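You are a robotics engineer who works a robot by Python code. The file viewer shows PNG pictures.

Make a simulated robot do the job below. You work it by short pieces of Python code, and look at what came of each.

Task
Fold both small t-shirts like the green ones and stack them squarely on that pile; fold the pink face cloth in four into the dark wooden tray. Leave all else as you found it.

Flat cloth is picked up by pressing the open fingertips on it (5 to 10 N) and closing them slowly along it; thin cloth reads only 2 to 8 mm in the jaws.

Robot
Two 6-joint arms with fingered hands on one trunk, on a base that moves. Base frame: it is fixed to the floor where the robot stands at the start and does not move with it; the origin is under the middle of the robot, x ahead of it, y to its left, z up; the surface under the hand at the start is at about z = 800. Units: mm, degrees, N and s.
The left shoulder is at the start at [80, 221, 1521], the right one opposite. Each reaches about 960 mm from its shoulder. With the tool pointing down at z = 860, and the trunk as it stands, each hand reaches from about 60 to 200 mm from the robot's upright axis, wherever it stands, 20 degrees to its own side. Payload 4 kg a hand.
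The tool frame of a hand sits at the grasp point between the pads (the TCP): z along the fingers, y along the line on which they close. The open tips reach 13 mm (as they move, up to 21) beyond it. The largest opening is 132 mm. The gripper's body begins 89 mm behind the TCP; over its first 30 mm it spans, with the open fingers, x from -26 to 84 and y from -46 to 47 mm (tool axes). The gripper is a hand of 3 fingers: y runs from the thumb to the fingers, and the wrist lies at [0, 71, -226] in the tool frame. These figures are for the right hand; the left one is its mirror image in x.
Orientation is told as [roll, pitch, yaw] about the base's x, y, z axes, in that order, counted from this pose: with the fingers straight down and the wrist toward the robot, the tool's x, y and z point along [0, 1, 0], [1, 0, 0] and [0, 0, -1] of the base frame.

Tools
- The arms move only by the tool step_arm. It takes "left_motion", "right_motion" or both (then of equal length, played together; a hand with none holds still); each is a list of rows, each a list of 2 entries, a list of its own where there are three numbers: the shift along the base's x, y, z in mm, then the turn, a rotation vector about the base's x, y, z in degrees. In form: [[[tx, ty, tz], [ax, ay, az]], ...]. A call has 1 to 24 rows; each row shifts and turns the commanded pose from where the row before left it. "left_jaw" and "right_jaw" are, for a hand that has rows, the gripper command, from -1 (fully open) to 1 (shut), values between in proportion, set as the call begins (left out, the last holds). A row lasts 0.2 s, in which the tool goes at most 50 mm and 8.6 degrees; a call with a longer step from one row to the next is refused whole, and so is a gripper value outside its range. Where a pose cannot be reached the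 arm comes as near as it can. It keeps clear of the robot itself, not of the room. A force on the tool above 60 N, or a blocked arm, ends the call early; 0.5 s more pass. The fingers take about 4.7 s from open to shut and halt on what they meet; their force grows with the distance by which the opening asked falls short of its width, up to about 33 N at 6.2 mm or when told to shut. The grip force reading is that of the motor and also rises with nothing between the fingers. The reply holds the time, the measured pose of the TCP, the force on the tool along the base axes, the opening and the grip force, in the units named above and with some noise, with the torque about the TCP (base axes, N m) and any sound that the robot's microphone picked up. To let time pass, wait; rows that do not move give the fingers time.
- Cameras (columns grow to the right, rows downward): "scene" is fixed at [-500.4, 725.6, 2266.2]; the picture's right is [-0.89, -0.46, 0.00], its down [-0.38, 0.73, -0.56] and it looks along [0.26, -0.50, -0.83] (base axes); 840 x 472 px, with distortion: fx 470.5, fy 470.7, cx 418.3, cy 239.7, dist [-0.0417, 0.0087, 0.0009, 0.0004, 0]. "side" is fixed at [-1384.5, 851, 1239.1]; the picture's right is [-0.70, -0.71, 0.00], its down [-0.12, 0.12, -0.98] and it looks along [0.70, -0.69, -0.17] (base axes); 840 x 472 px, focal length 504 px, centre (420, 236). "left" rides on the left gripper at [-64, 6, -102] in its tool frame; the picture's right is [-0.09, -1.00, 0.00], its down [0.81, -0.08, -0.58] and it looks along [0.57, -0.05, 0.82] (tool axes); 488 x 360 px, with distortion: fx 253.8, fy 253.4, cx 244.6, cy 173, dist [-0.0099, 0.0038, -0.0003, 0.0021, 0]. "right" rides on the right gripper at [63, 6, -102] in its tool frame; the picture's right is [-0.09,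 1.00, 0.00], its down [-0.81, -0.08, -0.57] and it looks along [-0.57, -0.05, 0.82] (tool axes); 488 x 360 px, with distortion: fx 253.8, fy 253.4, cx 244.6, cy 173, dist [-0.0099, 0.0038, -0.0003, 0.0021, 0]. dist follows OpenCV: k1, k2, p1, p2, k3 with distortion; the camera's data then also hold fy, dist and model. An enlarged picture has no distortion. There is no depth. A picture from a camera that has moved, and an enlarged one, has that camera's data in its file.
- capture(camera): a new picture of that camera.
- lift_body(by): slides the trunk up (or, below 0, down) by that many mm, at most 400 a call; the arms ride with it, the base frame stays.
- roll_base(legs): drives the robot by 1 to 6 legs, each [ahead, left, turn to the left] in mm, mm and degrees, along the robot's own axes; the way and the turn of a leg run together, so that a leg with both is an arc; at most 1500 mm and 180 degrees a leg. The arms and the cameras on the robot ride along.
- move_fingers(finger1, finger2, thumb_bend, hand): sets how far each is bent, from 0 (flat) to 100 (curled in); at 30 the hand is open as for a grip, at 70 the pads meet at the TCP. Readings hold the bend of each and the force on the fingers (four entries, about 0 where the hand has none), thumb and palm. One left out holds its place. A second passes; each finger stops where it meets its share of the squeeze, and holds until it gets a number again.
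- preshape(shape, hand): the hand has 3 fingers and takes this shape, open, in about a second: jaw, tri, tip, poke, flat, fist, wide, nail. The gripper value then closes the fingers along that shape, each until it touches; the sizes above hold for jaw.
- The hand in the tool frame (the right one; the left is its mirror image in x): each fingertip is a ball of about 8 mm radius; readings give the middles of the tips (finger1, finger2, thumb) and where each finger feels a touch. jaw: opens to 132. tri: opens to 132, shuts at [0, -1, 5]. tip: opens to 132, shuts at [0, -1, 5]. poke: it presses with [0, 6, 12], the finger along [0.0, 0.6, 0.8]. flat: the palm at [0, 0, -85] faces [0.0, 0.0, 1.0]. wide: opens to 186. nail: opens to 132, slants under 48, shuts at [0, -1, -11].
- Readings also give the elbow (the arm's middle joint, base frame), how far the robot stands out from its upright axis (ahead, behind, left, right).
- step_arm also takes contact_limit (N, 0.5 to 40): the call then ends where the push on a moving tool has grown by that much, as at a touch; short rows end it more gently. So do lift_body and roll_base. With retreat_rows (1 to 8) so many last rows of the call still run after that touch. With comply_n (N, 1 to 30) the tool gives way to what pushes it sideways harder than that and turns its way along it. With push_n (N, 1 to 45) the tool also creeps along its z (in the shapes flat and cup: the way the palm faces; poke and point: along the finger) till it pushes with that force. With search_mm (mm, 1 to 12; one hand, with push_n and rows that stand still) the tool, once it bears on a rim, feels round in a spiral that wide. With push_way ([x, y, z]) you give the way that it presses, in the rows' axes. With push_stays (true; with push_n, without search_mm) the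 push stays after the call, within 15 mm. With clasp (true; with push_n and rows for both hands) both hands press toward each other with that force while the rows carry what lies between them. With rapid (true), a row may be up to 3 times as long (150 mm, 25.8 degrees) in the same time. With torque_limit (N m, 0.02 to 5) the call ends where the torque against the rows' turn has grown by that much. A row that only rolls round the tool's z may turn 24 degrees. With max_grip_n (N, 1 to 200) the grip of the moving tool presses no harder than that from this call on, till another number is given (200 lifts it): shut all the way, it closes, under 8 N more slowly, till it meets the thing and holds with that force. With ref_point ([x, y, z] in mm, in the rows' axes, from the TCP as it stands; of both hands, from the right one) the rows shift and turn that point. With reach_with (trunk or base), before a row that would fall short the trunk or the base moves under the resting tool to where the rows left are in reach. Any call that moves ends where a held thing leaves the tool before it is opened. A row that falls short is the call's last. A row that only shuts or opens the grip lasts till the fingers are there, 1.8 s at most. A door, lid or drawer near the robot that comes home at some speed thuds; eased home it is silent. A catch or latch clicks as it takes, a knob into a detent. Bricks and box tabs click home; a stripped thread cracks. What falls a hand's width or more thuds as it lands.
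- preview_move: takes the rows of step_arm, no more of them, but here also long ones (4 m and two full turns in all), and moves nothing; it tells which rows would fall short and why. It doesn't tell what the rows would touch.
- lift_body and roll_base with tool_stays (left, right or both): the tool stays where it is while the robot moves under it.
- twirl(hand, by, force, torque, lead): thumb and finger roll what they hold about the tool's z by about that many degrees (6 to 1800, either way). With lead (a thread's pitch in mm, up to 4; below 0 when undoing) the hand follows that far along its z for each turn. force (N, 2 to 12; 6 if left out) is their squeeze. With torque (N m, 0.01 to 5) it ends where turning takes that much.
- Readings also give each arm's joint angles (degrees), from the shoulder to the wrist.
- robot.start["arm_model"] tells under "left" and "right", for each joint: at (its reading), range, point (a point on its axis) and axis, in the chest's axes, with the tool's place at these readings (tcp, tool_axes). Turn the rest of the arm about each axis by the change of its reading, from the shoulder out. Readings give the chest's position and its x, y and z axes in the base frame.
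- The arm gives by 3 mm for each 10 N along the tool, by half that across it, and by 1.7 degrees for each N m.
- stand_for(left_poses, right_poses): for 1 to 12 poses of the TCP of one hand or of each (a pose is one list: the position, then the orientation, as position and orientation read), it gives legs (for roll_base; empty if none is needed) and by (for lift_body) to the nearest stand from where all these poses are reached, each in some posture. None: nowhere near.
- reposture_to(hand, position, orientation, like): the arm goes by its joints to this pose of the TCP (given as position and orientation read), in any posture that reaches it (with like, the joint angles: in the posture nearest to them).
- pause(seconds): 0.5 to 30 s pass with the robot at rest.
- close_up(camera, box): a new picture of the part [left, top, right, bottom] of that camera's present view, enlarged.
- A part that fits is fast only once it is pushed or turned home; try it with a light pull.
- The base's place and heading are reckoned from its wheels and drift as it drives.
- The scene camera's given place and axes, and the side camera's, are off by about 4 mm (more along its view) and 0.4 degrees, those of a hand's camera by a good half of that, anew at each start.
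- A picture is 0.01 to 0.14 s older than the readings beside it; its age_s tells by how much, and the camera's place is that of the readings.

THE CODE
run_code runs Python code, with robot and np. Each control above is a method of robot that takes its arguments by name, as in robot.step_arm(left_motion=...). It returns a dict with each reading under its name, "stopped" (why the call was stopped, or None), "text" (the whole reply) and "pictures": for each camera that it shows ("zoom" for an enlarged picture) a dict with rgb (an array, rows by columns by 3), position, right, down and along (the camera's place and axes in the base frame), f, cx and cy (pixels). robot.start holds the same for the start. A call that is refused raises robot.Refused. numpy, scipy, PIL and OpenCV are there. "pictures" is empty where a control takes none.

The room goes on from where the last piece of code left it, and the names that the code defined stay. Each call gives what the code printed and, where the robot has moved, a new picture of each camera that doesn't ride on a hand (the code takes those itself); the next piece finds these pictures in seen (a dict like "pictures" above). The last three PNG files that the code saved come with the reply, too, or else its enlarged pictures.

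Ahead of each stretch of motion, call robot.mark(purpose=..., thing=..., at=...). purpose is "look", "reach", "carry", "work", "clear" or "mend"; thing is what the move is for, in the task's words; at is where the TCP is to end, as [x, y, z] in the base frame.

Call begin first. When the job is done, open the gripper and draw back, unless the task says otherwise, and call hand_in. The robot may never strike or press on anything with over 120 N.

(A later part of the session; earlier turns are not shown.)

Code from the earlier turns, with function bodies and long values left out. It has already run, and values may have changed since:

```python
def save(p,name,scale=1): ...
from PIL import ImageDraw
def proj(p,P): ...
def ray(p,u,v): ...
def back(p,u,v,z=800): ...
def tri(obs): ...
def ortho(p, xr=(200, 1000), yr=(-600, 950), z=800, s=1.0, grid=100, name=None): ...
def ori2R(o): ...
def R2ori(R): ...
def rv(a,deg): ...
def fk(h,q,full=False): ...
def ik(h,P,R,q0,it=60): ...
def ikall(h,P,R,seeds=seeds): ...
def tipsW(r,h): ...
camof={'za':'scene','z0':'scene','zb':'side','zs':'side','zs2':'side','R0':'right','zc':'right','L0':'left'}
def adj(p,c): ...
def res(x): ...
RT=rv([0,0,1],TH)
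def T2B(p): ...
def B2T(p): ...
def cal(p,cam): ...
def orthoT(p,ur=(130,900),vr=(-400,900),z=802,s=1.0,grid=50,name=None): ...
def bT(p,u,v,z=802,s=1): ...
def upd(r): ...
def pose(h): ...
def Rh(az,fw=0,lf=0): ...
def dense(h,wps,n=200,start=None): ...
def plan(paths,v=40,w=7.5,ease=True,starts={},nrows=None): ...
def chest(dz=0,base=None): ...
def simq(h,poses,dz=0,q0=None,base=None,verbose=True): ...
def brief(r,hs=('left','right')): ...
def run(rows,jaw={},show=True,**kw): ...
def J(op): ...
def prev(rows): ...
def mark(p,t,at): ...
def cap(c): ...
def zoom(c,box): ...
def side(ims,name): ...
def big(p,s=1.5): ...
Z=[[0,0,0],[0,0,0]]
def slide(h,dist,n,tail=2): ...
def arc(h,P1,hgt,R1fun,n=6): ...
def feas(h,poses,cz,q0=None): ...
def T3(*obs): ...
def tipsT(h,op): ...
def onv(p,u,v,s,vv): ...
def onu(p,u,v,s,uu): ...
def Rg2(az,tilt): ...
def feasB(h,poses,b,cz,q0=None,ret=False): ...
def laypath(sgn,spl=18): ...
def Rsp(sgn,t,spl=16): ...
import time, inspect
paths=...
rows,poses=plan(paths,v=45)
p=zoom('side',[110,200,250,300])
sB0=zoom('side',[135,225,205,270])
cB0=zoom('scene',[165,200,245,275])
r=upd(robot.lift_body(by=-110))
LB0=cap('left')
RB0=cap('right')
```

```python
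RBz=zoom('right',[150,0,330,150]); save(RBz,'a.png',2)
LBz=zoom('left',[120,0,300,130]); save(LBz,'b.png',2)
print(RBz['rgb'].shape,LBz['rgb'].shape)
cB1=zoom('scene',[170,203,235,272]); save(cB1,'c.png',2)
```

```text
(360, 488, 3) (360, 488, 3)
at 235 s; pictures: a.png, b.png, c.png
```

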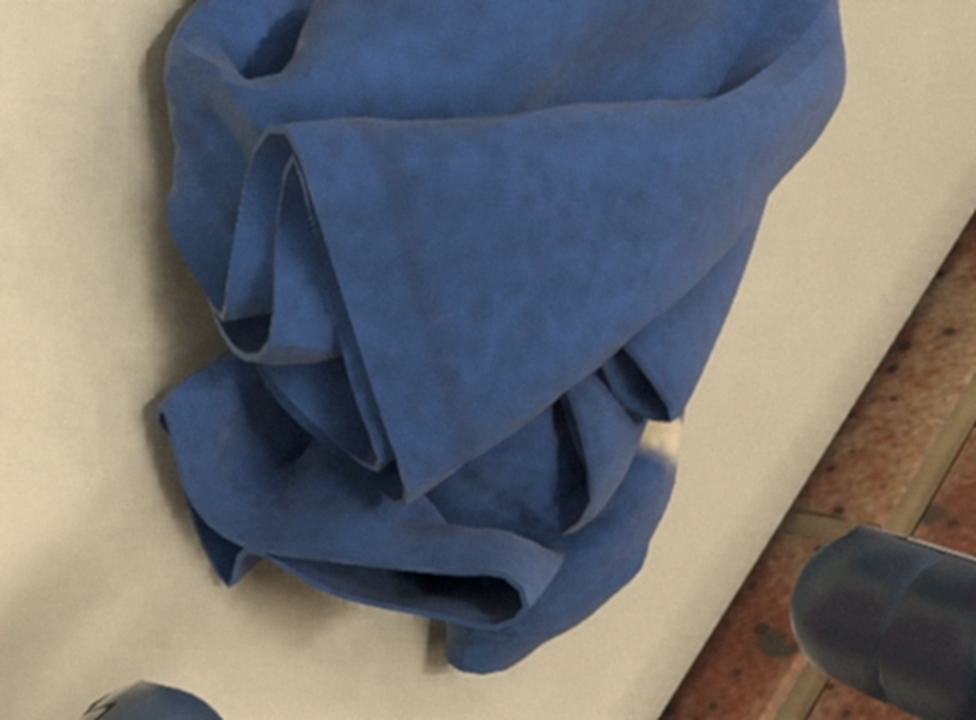

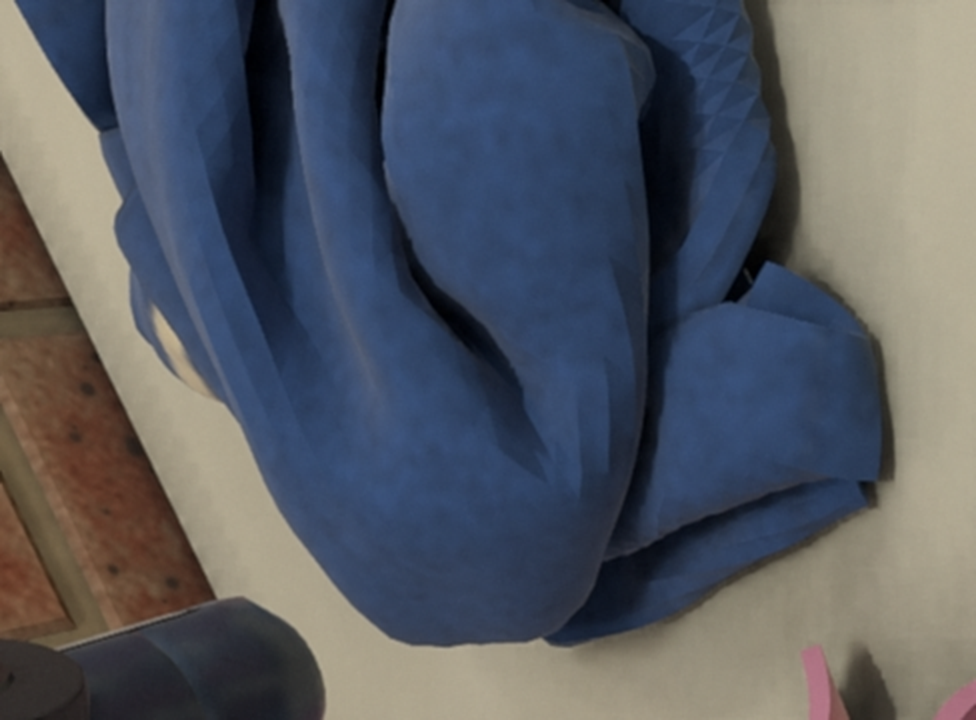

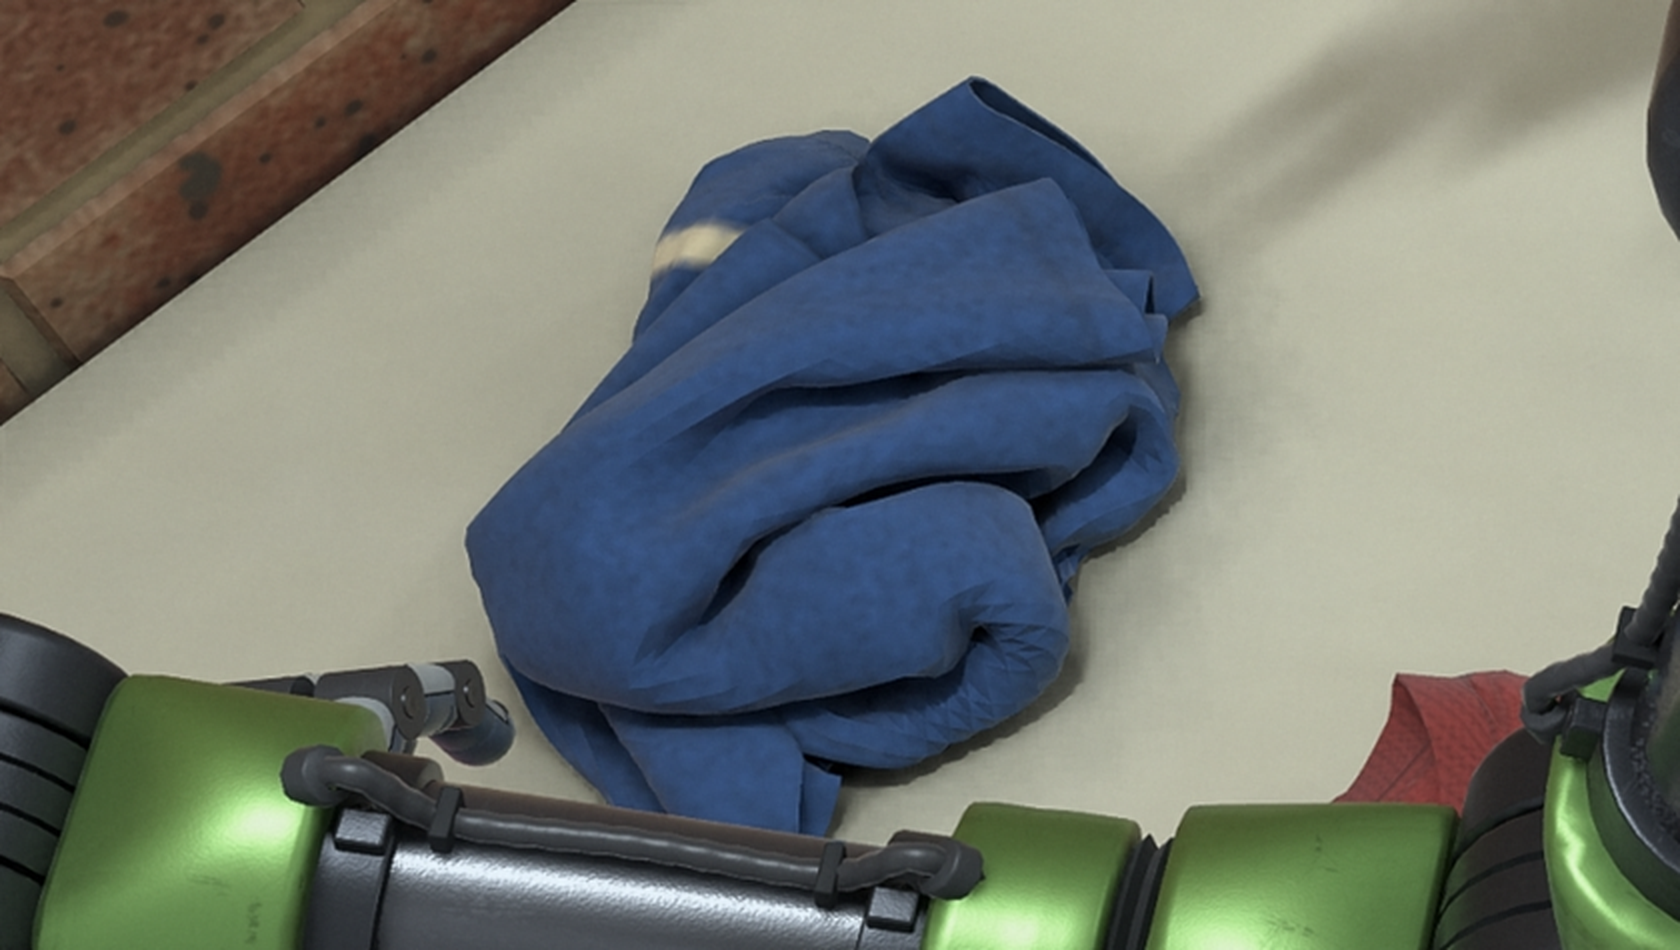

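```python
print('A',T3((RBz,407,500,2),(cB1,1050,180,2)))
print('pleat tip',T3((RBz,285,128,2),(cB1,1158,362,2)))
print('pleat low',T3((RBz,250,360,2),(cB1,1150,272,2)))
print('cuff far',T3((RBz,522,610,2),(cB1,975,78,2)))
print('cuff near',T3((RBz,163,412,2),(cB1,1197,295,2)))
print('armpit',T3((RBz,668,420,2),(cB1,772,220,2)))
print('sl',T3((RBz,572,532,2),(cB1,855,168,2)))
print('left piece',T3((LBz,730,303,2),(cB1,803,760,2)),T3((LBz,770,263,2),(cB1,840,773,2)),T3((LBz,878,480,2),(cB0,515,648,1.5)))
# side edge points
for a,b in (((560,395),(900,232)),((700,265),(760,295))):
    print(T3((RBz,*a,2),(cB1,*b,2)))
```

```text
A (array([658.8, 240.5, 852.7]), [[0.1, -0.0], [-0.1, 0.1]])
pleat tip (array([594.1, 260.6, 844.3]), [[-4.6, -2.9], [-2.9, -1.6]])
pleat low (array([626.2, 238.8, 833.7]), [[2.9, 1.5], [1.7, 1.3]])
cuff far (array([682.5, 236.9, 875. ]), [[2.0, 1.9], [1.0, 1.8]])
cuff near (array([632.4, 229.3, 809. ]), [[-0.6, -0.4], [-0.6, -0.2]])
armpit (array([689.9, 301.5, 871.7]), [[1.3, 1.2], [0.8, 1.3]])
sl (array([699.2, 272.9, 858.6]), [[0.8, 0.7], [0.4, 0.9]])
left piece (array([584.7, 397.1, 816.7]), [[-1.3, 0.7], [0.6, 0.8]]) (array([580.4, 392.3, 807. ]), [[-3.4, 1.2], [1.3, 2.2]]) (array([586.5, 437.1, 795.7]), [[-1.1, 0.1], [0.1, 0.7]])
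(array([666. , 280.5, 863.7]), [[1.5, 1.2], [0.9, 1.2]])
(array([665. , 320.8, 877. ]), [[3.1, 2.9], [2.1, 2.7]])
at 235 s; pictures: none, as the robot has not moved
```

```python
def curve3(p1,pts1,s1,p2,poly2,s2):
    poly=np.array(poly2,float);D=np.vstack([np.linspace(poly[i],poly[i+1],12,endpoint=False) for i in range(len(poly)-1)]+[poly[-1:]])
    out=[]
    for a in pts1:
        best=None
        for b in D:
            X,e=T3((p1,a[0],a[1],s1),(p2,b[0],b[1],s2));m=np.abs(e).sum()
            if best is None or m<best[0]:best=(m,X,b)
        print(a,'->',best[1],best[2].round(),'err %.1f'%best[0]);out.append(best[1])
    return np.array(out)
curve3(RBz,[(175,460),(200,510),(245,548),(320,558),(400,565),(480,570)],2,cB1,[(972,82),(985,105),(1040,135),(1100,168),(1150,215),(1180,255),(1197,295)],2)
print()
curve3(RBz,[(390,440),(370,370),(345,300),(320,220),(295,150)],2,cB1,[(1050,180),(1080,215),(1102,268),(1135,305),(1150,335),(1158,362)],2)
z=zoom('right',[185,55,260,115]); save(z,'a.png',2)
z2=zoom('scene',[205,207,232,232]); save(z2,'b.png',1.5)
```

```text
(175, 460) -> [641.6 225.5 808.4] [1187.  272.] err 1.1
(200, 510) -> [651.9 222.2 810.7] [1170.  242.] err 0.9
(245, 548) -> [660.7 221.5 819. ] [1142.  207.] err 0.3
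(320, 558) -> [663.  225.1 837.3] [1104.  172.] err 0.3
(400, 565) -> [668.1 231.3 852.5] [1055.  143.] err 1.2
(480, 570) -> [672.5 237.7 867.2] [1008.  118.] err 0.8

(390, 440) -> [645.3 242.9 854. ] [1072.  206.] err 0.3
(370, 370) -> [632.7 247.3 852.8] [1091.  242.] err 1.4
(345, 300) -> [621.1 251.3 851. ] [1108.  274.] err 1.1
(320, 220) -> [607.  253.5 852.2] [1132.  302.] err 1.0
(295, 150) -> [596.8 257.  850.3] [1149.  332.] err 0.7
at 235 s; pictures: a.png, b.png
```

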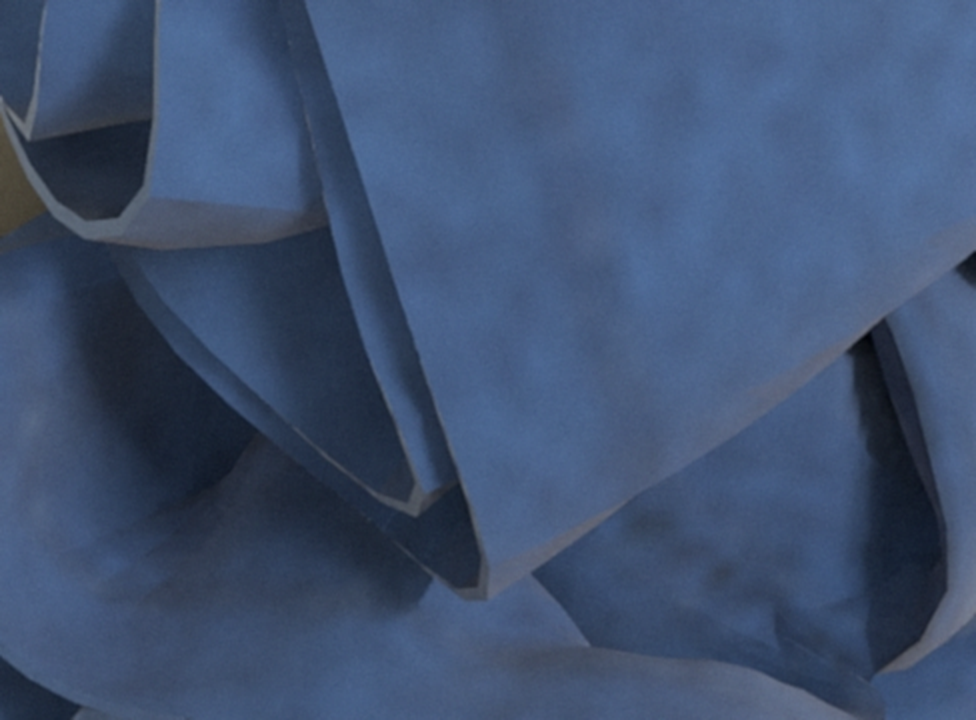

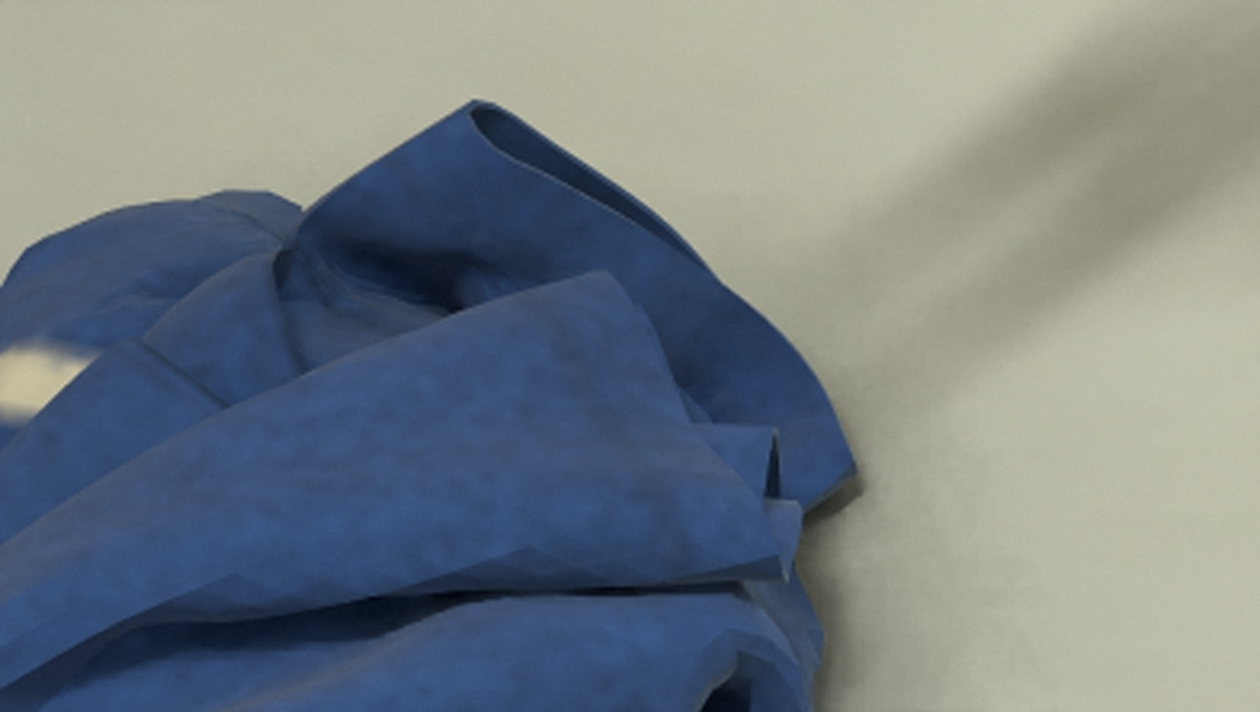

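```python
def tcp_for_thumb(h,Pth,R,op): return np.array(Pth,float)-R@tipsT(h,op)[2]
Rr=Rg2(76,62)
P1=tcp_for_thumb('right',(635,212,846),Rr,40);P2=tcp_for_thumb('right',(645,270,843),Rr,40)
print(P1,P2)
rows,poses=plan({'right':[(P1+[-5,-15,25],Rr),(P1,Rr)]},v=35)
q,_,_=simq('right',poses['right']);prev(rows)
rows2,poses2=plan({'right':[(P2,Rr)]},v=15,starts={'right':(P1,Rr)});simq('right',poses2['right'],q0=q)
print(tipsT('right',40)@Rr.T+P2)
```

```text
[637.46063108 221.8690522  873.43641929] [647.46063108 279.8690522  870.43641929]
right err 0.5 margins [ 91.  84.  59. 146.  20. 119.] maxstep 8 q [-16.  25.   0.  61.  18. -72. -53.] | wrist u<=596 v 43..60 elbow u>=252 v -106..-87 z>=1081
every row is in reach
right fingertips at the last pose, as now bent (base frame): [[665.0, 133.0, 903.0], [687.0, 123.0, 904.0], [661.0, 95.0, 837.0]]
right err 0.5 margins [ 86.  90.  44. 146.  44. 119.] maxstep 4 q [-21.  34.   0.  46.  17. -65. -50.] | wrist u<=607 v 68..118 elbow u>=296 v -83..-49 z>=1107
[[639.98706859 299.4970162  892.41706743]
 [663.27416602 293.69089071 892.41706743]
 [645.         270.         843.        ]]
at 235 s; pictures: scene, side
```

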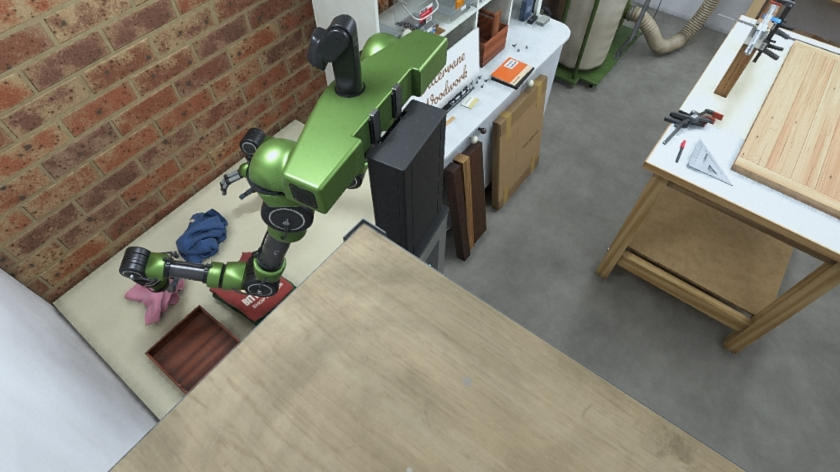

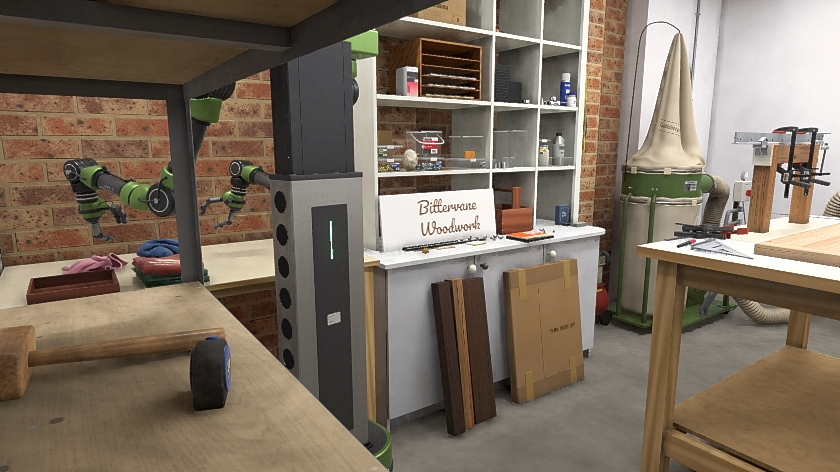

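```python
mark('reach','blue t-shirt',P2)
run(rows,jaw={'right':J(40)})
RB1=cap('right'); save(RB1,'a.png',2)
RB1z=zoom('right',[130,30,330,200]); save(RB1z,'b.png',2)
cB2=zoom('scene',[200,198,245,235]); save(cB2,'c.png',1.5)
```

```text
t 236.1 stopped: None
  right [637.9 221.8 872.6] az 76 zdir [ 0.21  0.86 -0.47] F [ 0.6 -1.1 -0.6] open 38.5 grip 0.0 ff [0.0, 0.1, 0.0, 0.0, 0.1, 0.0]
at 236 s; pictures: scene, side, a.png, b.png, c.png
```

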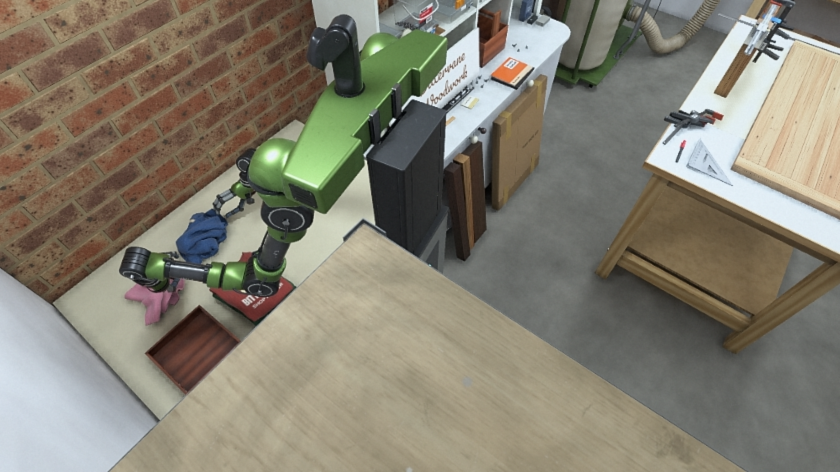

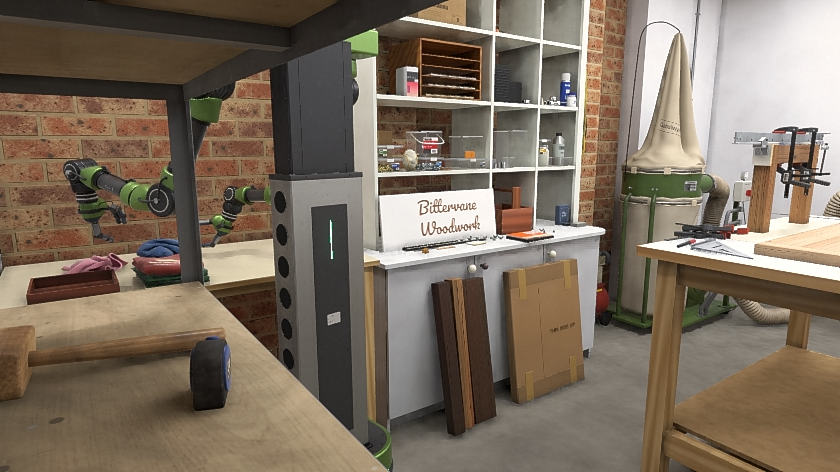

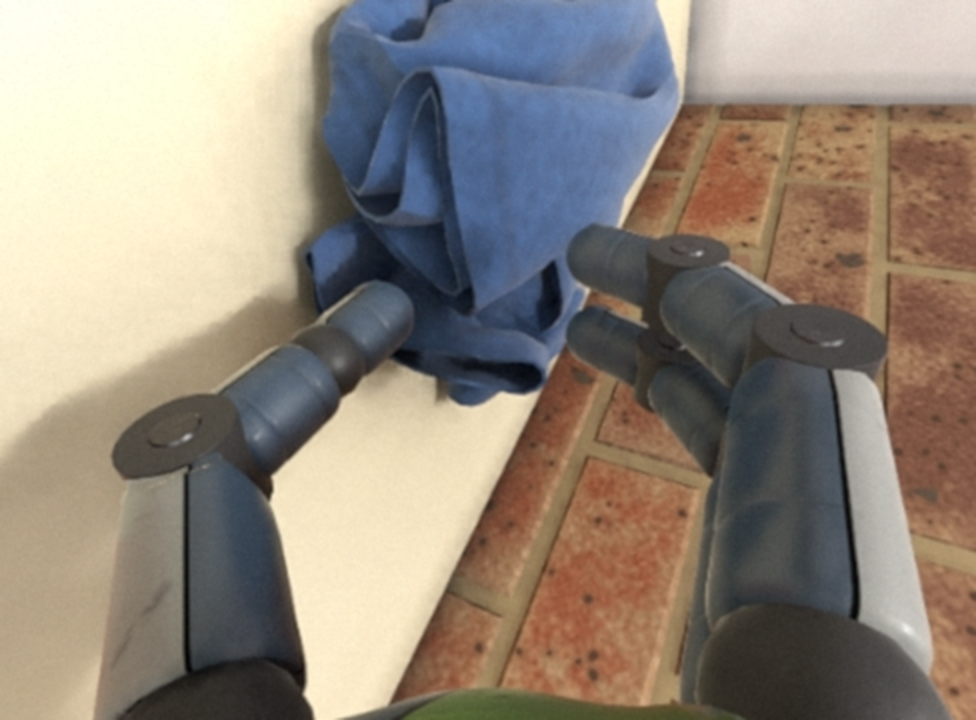

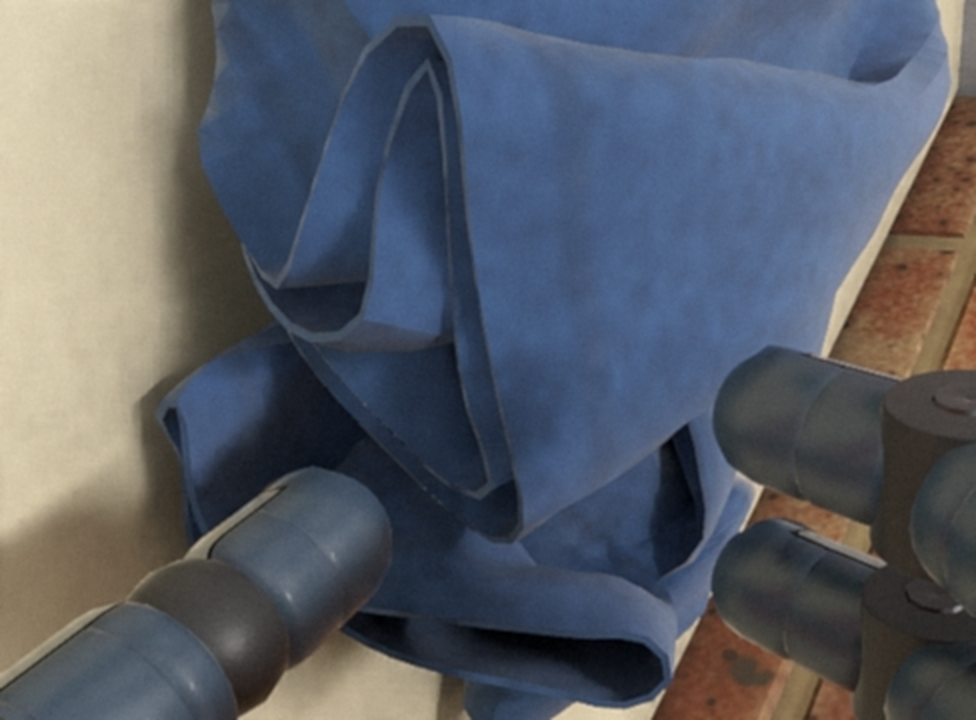

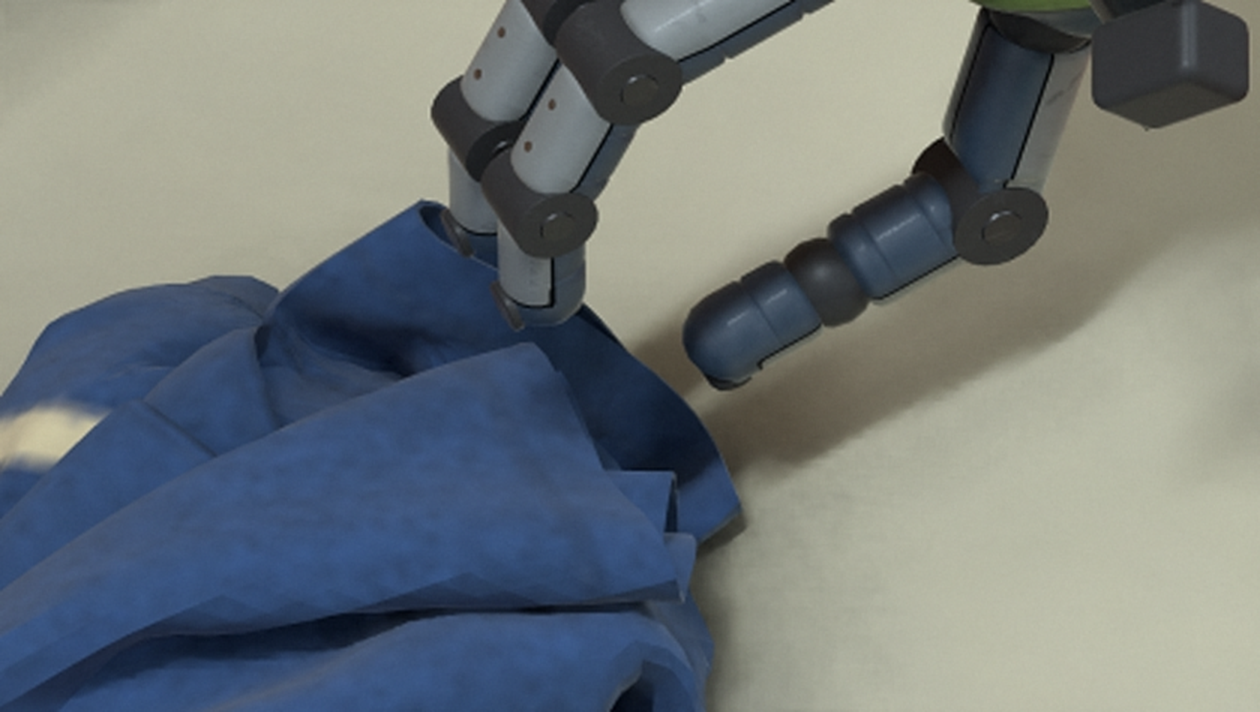

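```python
print(T3((RB1z,482,495,2),(RBz,378,468,2)))
print(T3((RB1z,510,540,2),(RBz,407,500,2),(cB1,1050,180,2)))
print(T3((RB1z,300,340,2),(RBz,258,364,2)))
print(T3((RB1z,360,320,2),(RBz,270,343,2)))
print(T3((RB1z,278,288,2),(RBz,222,318,2)))
curve3(RB1z,[(350,400),(400,450),(465,400)],2,RBz,[(258,364),(280,400),(330,443),(378,468),(360,410),(343,350)],2)
im=big(RB1z,2);d=ImageDraw.Draw(im)
for P in [(637,225,845),(639,235,844),(641,245,843),(643,260,843)]:
    x,y=(proj(RB1z,T2B(P))+.5)*2; d.ellipse([x-4,y-4,x+4,y+4],fill='red'); d.text((x+6,y),str(P))
im.save('a.png')
```

```text
(array([653.1, 242.8, 846.3]), [[-0.1, 1.2], [0.0, -1.0]])
(array([659.2, 240.6, 851.6]), [[3.1, 1.9], [-1.5, -0.0], [0.1, 1.2]])
(array([636.8, 251.2, 814.9]), [[1.0, 3.6], [-0.9, -2.8]])
(array([622.9, 241. , 838.2]), [[0.1, 0.4], [-0.1, -0.4]])
(array([621.4, 244.3, 823.1]), [[-0.2, -0.6], [0.1, 0.3]])
(350, 400) -> [699.1 308.2 759.4] [354. 390.] err 0.5
(400, 450) -> [644.3 240.9 836.4] [318. 432.] err 0.5
(465, 400) -> [610.3 215.3 872.1] [280. 400.] err 0.4
at 236 s; pictures: a.png
```

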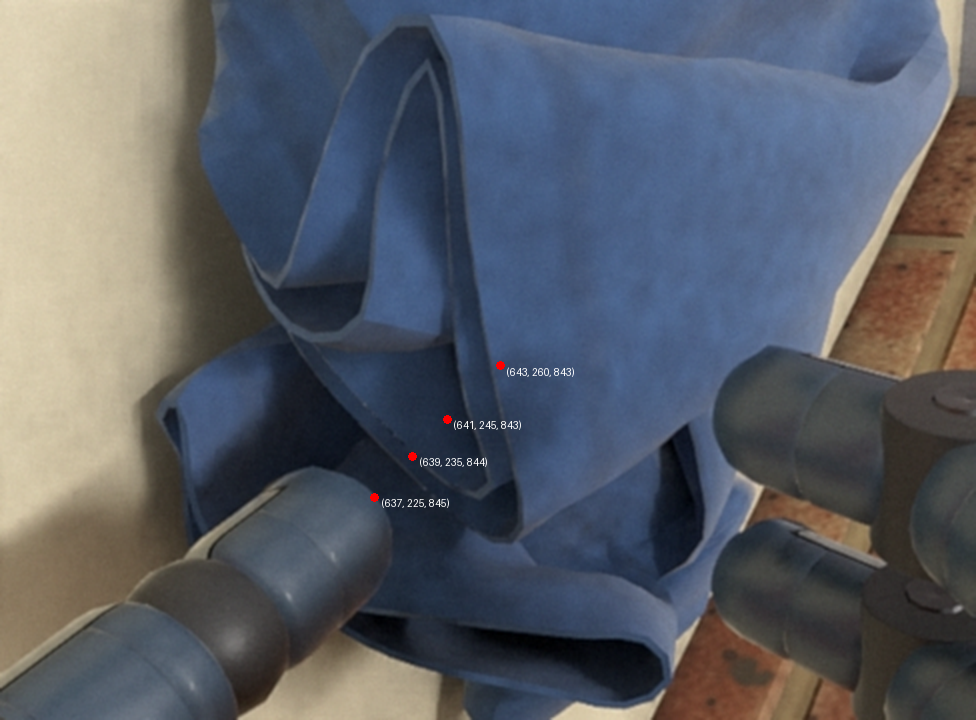

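```python
Pa=tcp_for_thumb('right',(635,232,840),Rr,40);Pb=tcp_for_thumb('right',(640,268,842),Rr,40)
rows,poses=plan({'right':[(Pa,Rr),(Pb,Rr)]},v=14)
run(rows)
a=cap('right')
mark('work','blue t-shirt',Pb)
d=(RT@np.array([0,0,-2.5])).tolist()
run({'right':[[d,[0,0,0]]]*4+[Z]*4},jaw={'right':1})
b=cap('right'); side([big(a),big(b)],'a.png')
save(zoom('scene',[190,198,245,245]),'b.png')
```

```text
t 238.1 stopped: None
  right [642.2 278.3 869.5] az 76 zdir [ 0.21  0.86 -0.47] F [ 0.9 -1.4 -0.5] open 38.5 grip 0.1 ff [0.1, 0.0, 0.0, 0.0, 0.1, 0.0]
t 240.3 stopped: None
  right [642.6 277.8 859.3] az 76 zdir [ 0.21  0.86 -0.47] F [ 0.9 -0.6  0.1] open 0.0 grip 32.3 ff [0.1, 0.0, 0.1, 0.0, 0.1, 0.0]
at 241 s; pictures: scene, side, a.png, b.png
```

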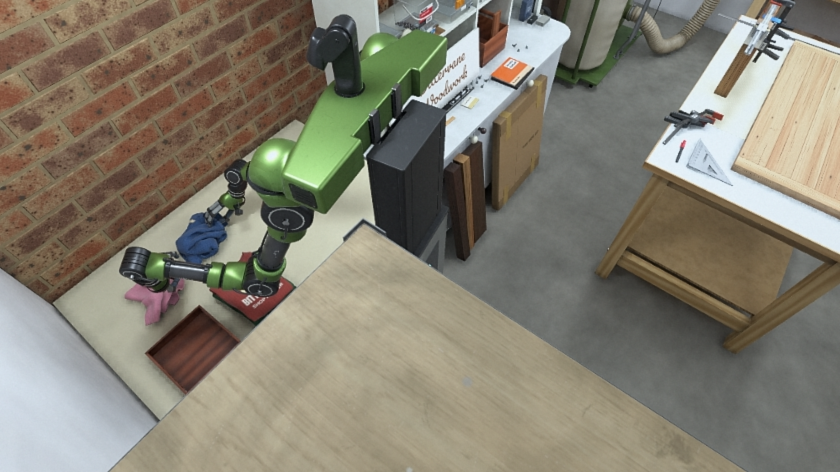

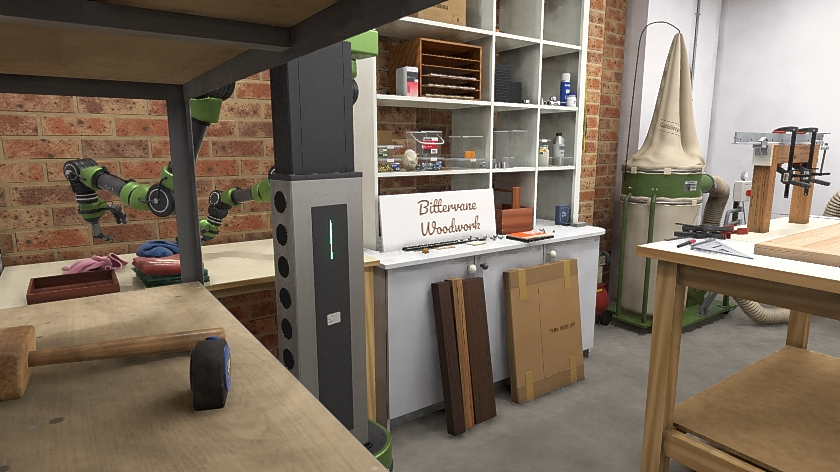

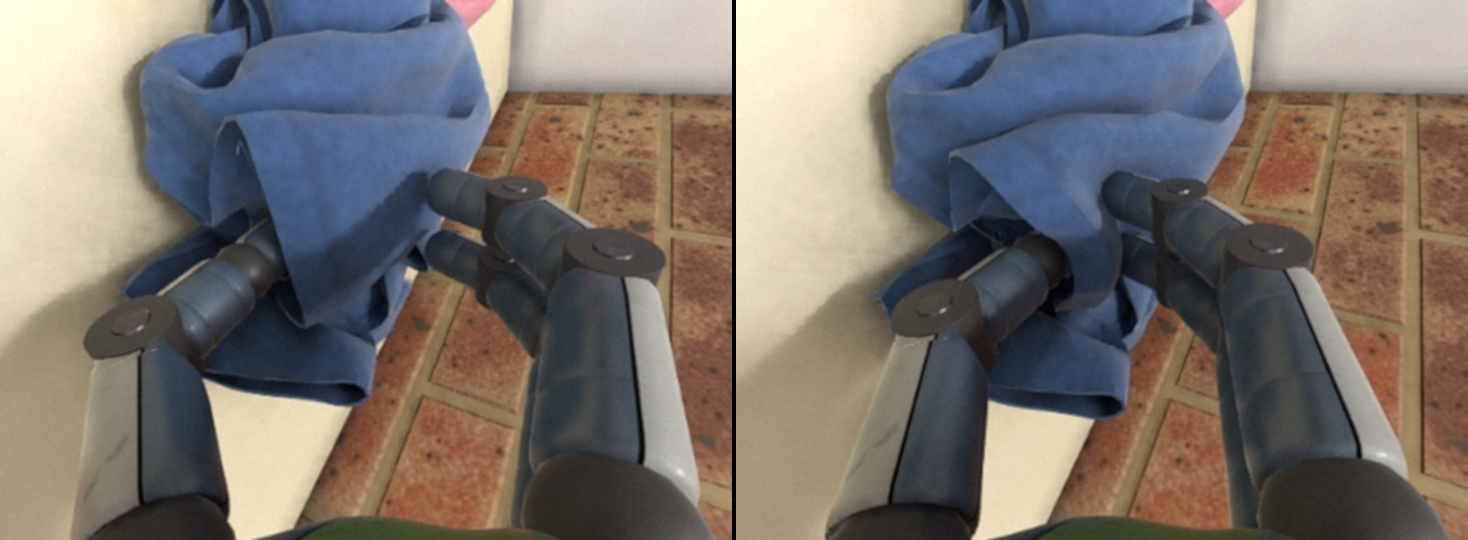

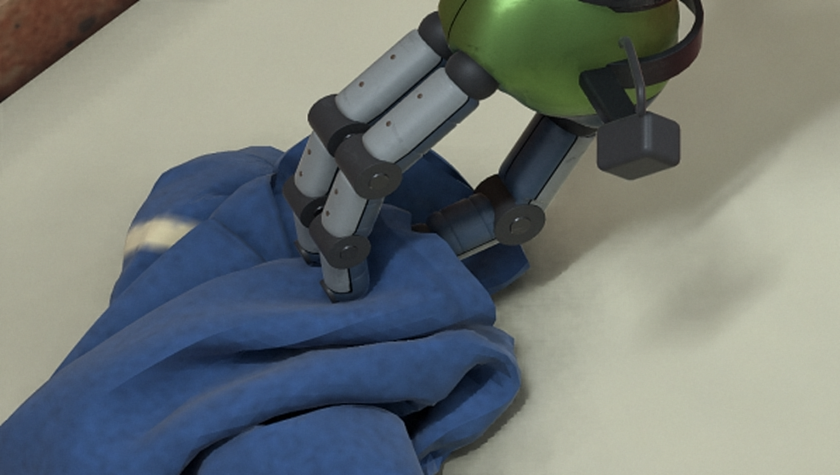

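```python
for b in ((0,30,10),):
  for P in ((600,150),(500,100),(450,0)):
    for z in (1200,1280,1340,1400):
        o=[]
        for t in (40,55,70,85,100):
            m=feasB('right',[((*P,z),Rg2(30,t))],b,1585); o.append(None if m is None else round(m))
        print(b,P,z,o)
```

```text
(0, 30, 10) (600, 150) 1200 [None, 7, 27, 29, 29]
(0, 30, 10) (600, 150) 1280 [None, None, 13, 19, 23]
(0, 30, 10) (600, 150) 1340 [None, None, 3, 14, 17]
(0, 30, 10) (600, 150) 1400 [None, None, None, 10, 11]
(0, 30, 10) (500, 100) 1200 [None, 2, 10, 13, 20]
(0, 30, 10) (500, 100) 1280 [None, None, 1, 3, 8]
(0, 30, 10) (500, 100) 1340 [None, None, None, -4, 0]
(0, 30, 10) (500, 100) 1400 [None, None, None, None, -6]
(0, 30, 10) (450, 0) 1200 [None, -3, -2, 3, 12]
(0, 30, 10) (450, 0) 1280 [None, None, None, None, -2]
(0, 30, 10) (450, 0) 1340 [None, None, None, None, None]
(0, 30, 10) (450, 0) 1400 [None, None, None, None, None]
at 241 s; pictures: none, as the robot has not moved
```

```python
mark('work','blue t-shirt',(520,30,1335))
r=upd(robot.lift_body(by=158)); brief(r); print(r['chest position'])
PL,RL=pose('left')
paths={'right':[((660,200,1170),Rg2(55,62)),((680,60,1335),Rg2(20,70))],'left':[((PL+[20,-20,10]),Rg2(-47,55)),((560,440,1150),Rg2(-50,70))]}
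rows,poses=plan(paths,v=35)
for h in rows: simq(h,poses[h])
prev(rows)
save(zoom('scene',[170,170,270,275]),'a.png')
```

```text
t 243.2 stopped: None
  left [ 504.   495.4 1112. ] az -45 zdir [ 0.5  -0.5  -0.71] F [-0.4  0.4 -1.8] open 60.0 grip 0.0 ff [0.0, 0.1, 0.0, 0.0, 0.1, 0.0]
  right [ 642.7  278.2 1016.4] az 76 zdir [ 0.22  0.86 -0.47] F [ 0.8 -0.9 -1. ] open 0.0 grip 32.9 ff [0.1, 0.1, 0.0, 0.0, 0.1, 0.0]
[10.7, 31.5, 1583.6]
right err 0.4 margins [ 87.  85.  29. 148.   6. 124.] maxstep 11 q [ -13.   20.    0.  118.   -2. -109.    3.] | wrist u<=598 v -4..112 elbow u>=260 v -105..-57 z>=1242
left err 0.2 margins [ 78.  86.  57. 133.   6.  90.] maxstep 2 q [  29.   21.    0.   83.   31. -101.  -82.] | wrist u<=439 v 574..585 elbow u>=164 v 363..370 z>=1243
every row is in reach
left fingertips at the last pose, as now bent (base frame): [[627.0, 314.0, 1185.0], [648.0, 326.0, 1185.0], [624.0, 344.0, 1113.0]]
right fingertips at the last pose, as now bent (base frame): [[687.0, -45.0, 1342.0], [690.0, -69.0, 1342.0], [682.0, -58.0, 1328.0]]
at 244 s; pictures: scene, side, a.png
```

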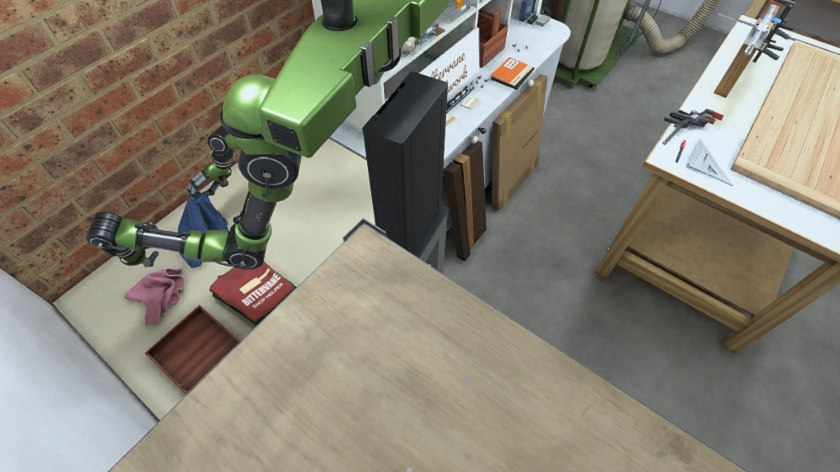

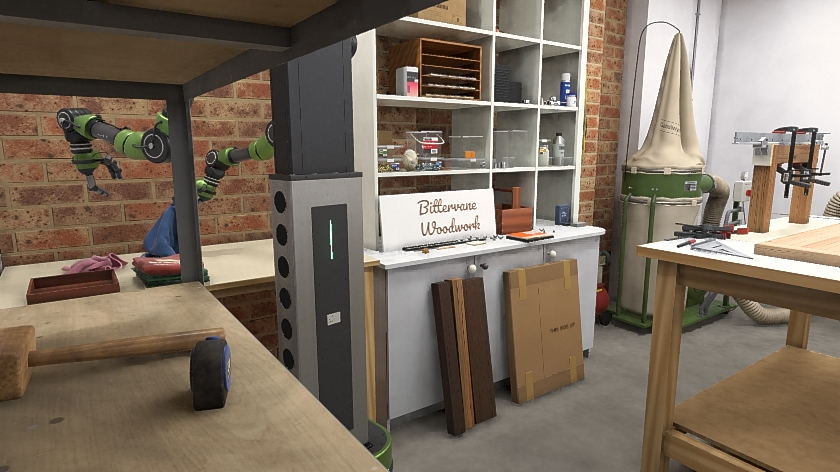

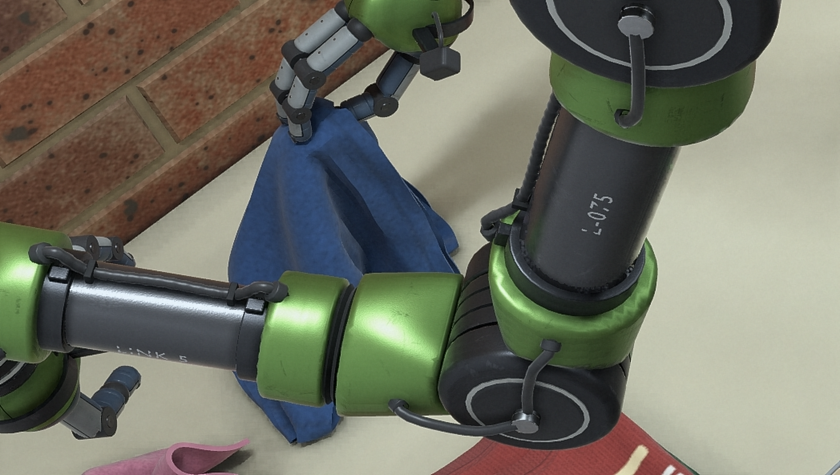

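```python
paths={'right':[((660,200,1170),Rg2(55,62)),((680,70,1335),Rg2(20,70))],'left':[((PL+[20,-20,10]),Rg2(-55,58)),((590,400,1150),Rg2(-72,72))]}
rows,poses=plan(paths,v=35)
for h in rows: simq(h,poses[h])
prev(rows)
run(rows)
r=upd(robot.roll_base(legs=[[-180,10,0]])); brief(r); print(r['robot x, y, heading'])
sH=zoom('side',[150,110,310,280]); cH=zoom('scene',[140,110,340,290]); LH=cap('left');RH=cap('right')
save(sH,'a.png',1.5);save(cH,'b.png',1.5);side([big(LH,1.7),big(RH,1.7)],'c.png')
```

```text
right err 0.4 margins [ 87.  85.  29. 148.   6. 125.] maxstep 11 q [ -15.   21.    0.  118.   -2. -109.    3.] | wrist u<=597 v 5..112 elbow u>=260 v -101..-58 z>=1242
left err 0.5 margins [ 77.  86.  58. 133.   7.  72.] maxstep 4 q [  23.   34.    0.   61.   31. -102. -100.] | wrist u<=530 v 577..605 elbow u>=165 v 365..395 z>=1243
every row is in reach
left fingertips at the last pose, as now bent (base frame): [[642.0, 273.0, 1185.0], [665.0, 276.0, 1186.0], [650.0, 299.0, 1113.0]]
right fingertips at the last pose, as now bent (base frame): [[689.0, -36.0, 1342.0], [692.0, -59.0, 1342.0], [684.0, -49.0, 1327.0]]
t 247.6 stopped: None
  right [ 680.3   70.1 1335.9] az 20 zdir [ 0.88  0.32 -0.34] F [ 0.4  0.3 -1.2] open 0.0 grip 32.8 ff [0.1, 0.0, 0.1, 0.0, 0.0, 0.1]
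  left [ 591.2  399.9 1150.7] az -71 zdir [ 0.29 -0.9  -0.31] F [-1.5  0.9 -2. ] open 60.0 grip 0.1 ff [0.0, 0.0, 0.0, 0.1, 0.1, 0.1]
t 250.1 stopped: None
  left [ 415.5  375.4 1150. ] az -72 zdir [ 0.29 -0.91 -0.31] F [-1.6  0.3 -1.6] open 60.0 grip 0.0 ff [0.0, 0.0, 0.0, 0.0, 0.0, 0.0]
  right [ 504.3   45.6 1335.2] az 19 zdir [ 0.88  0.32 -0.35] F [-0.  -0.5 -1. ] open 0.0 grip 33.1 ff [0.0, 0.0, 0.0, 0.1, 0.0, 0.0]
[-175.5, 35.7, 0.3]
at 251 s; pictures: scene, side, a.png, b.png, c.png
```

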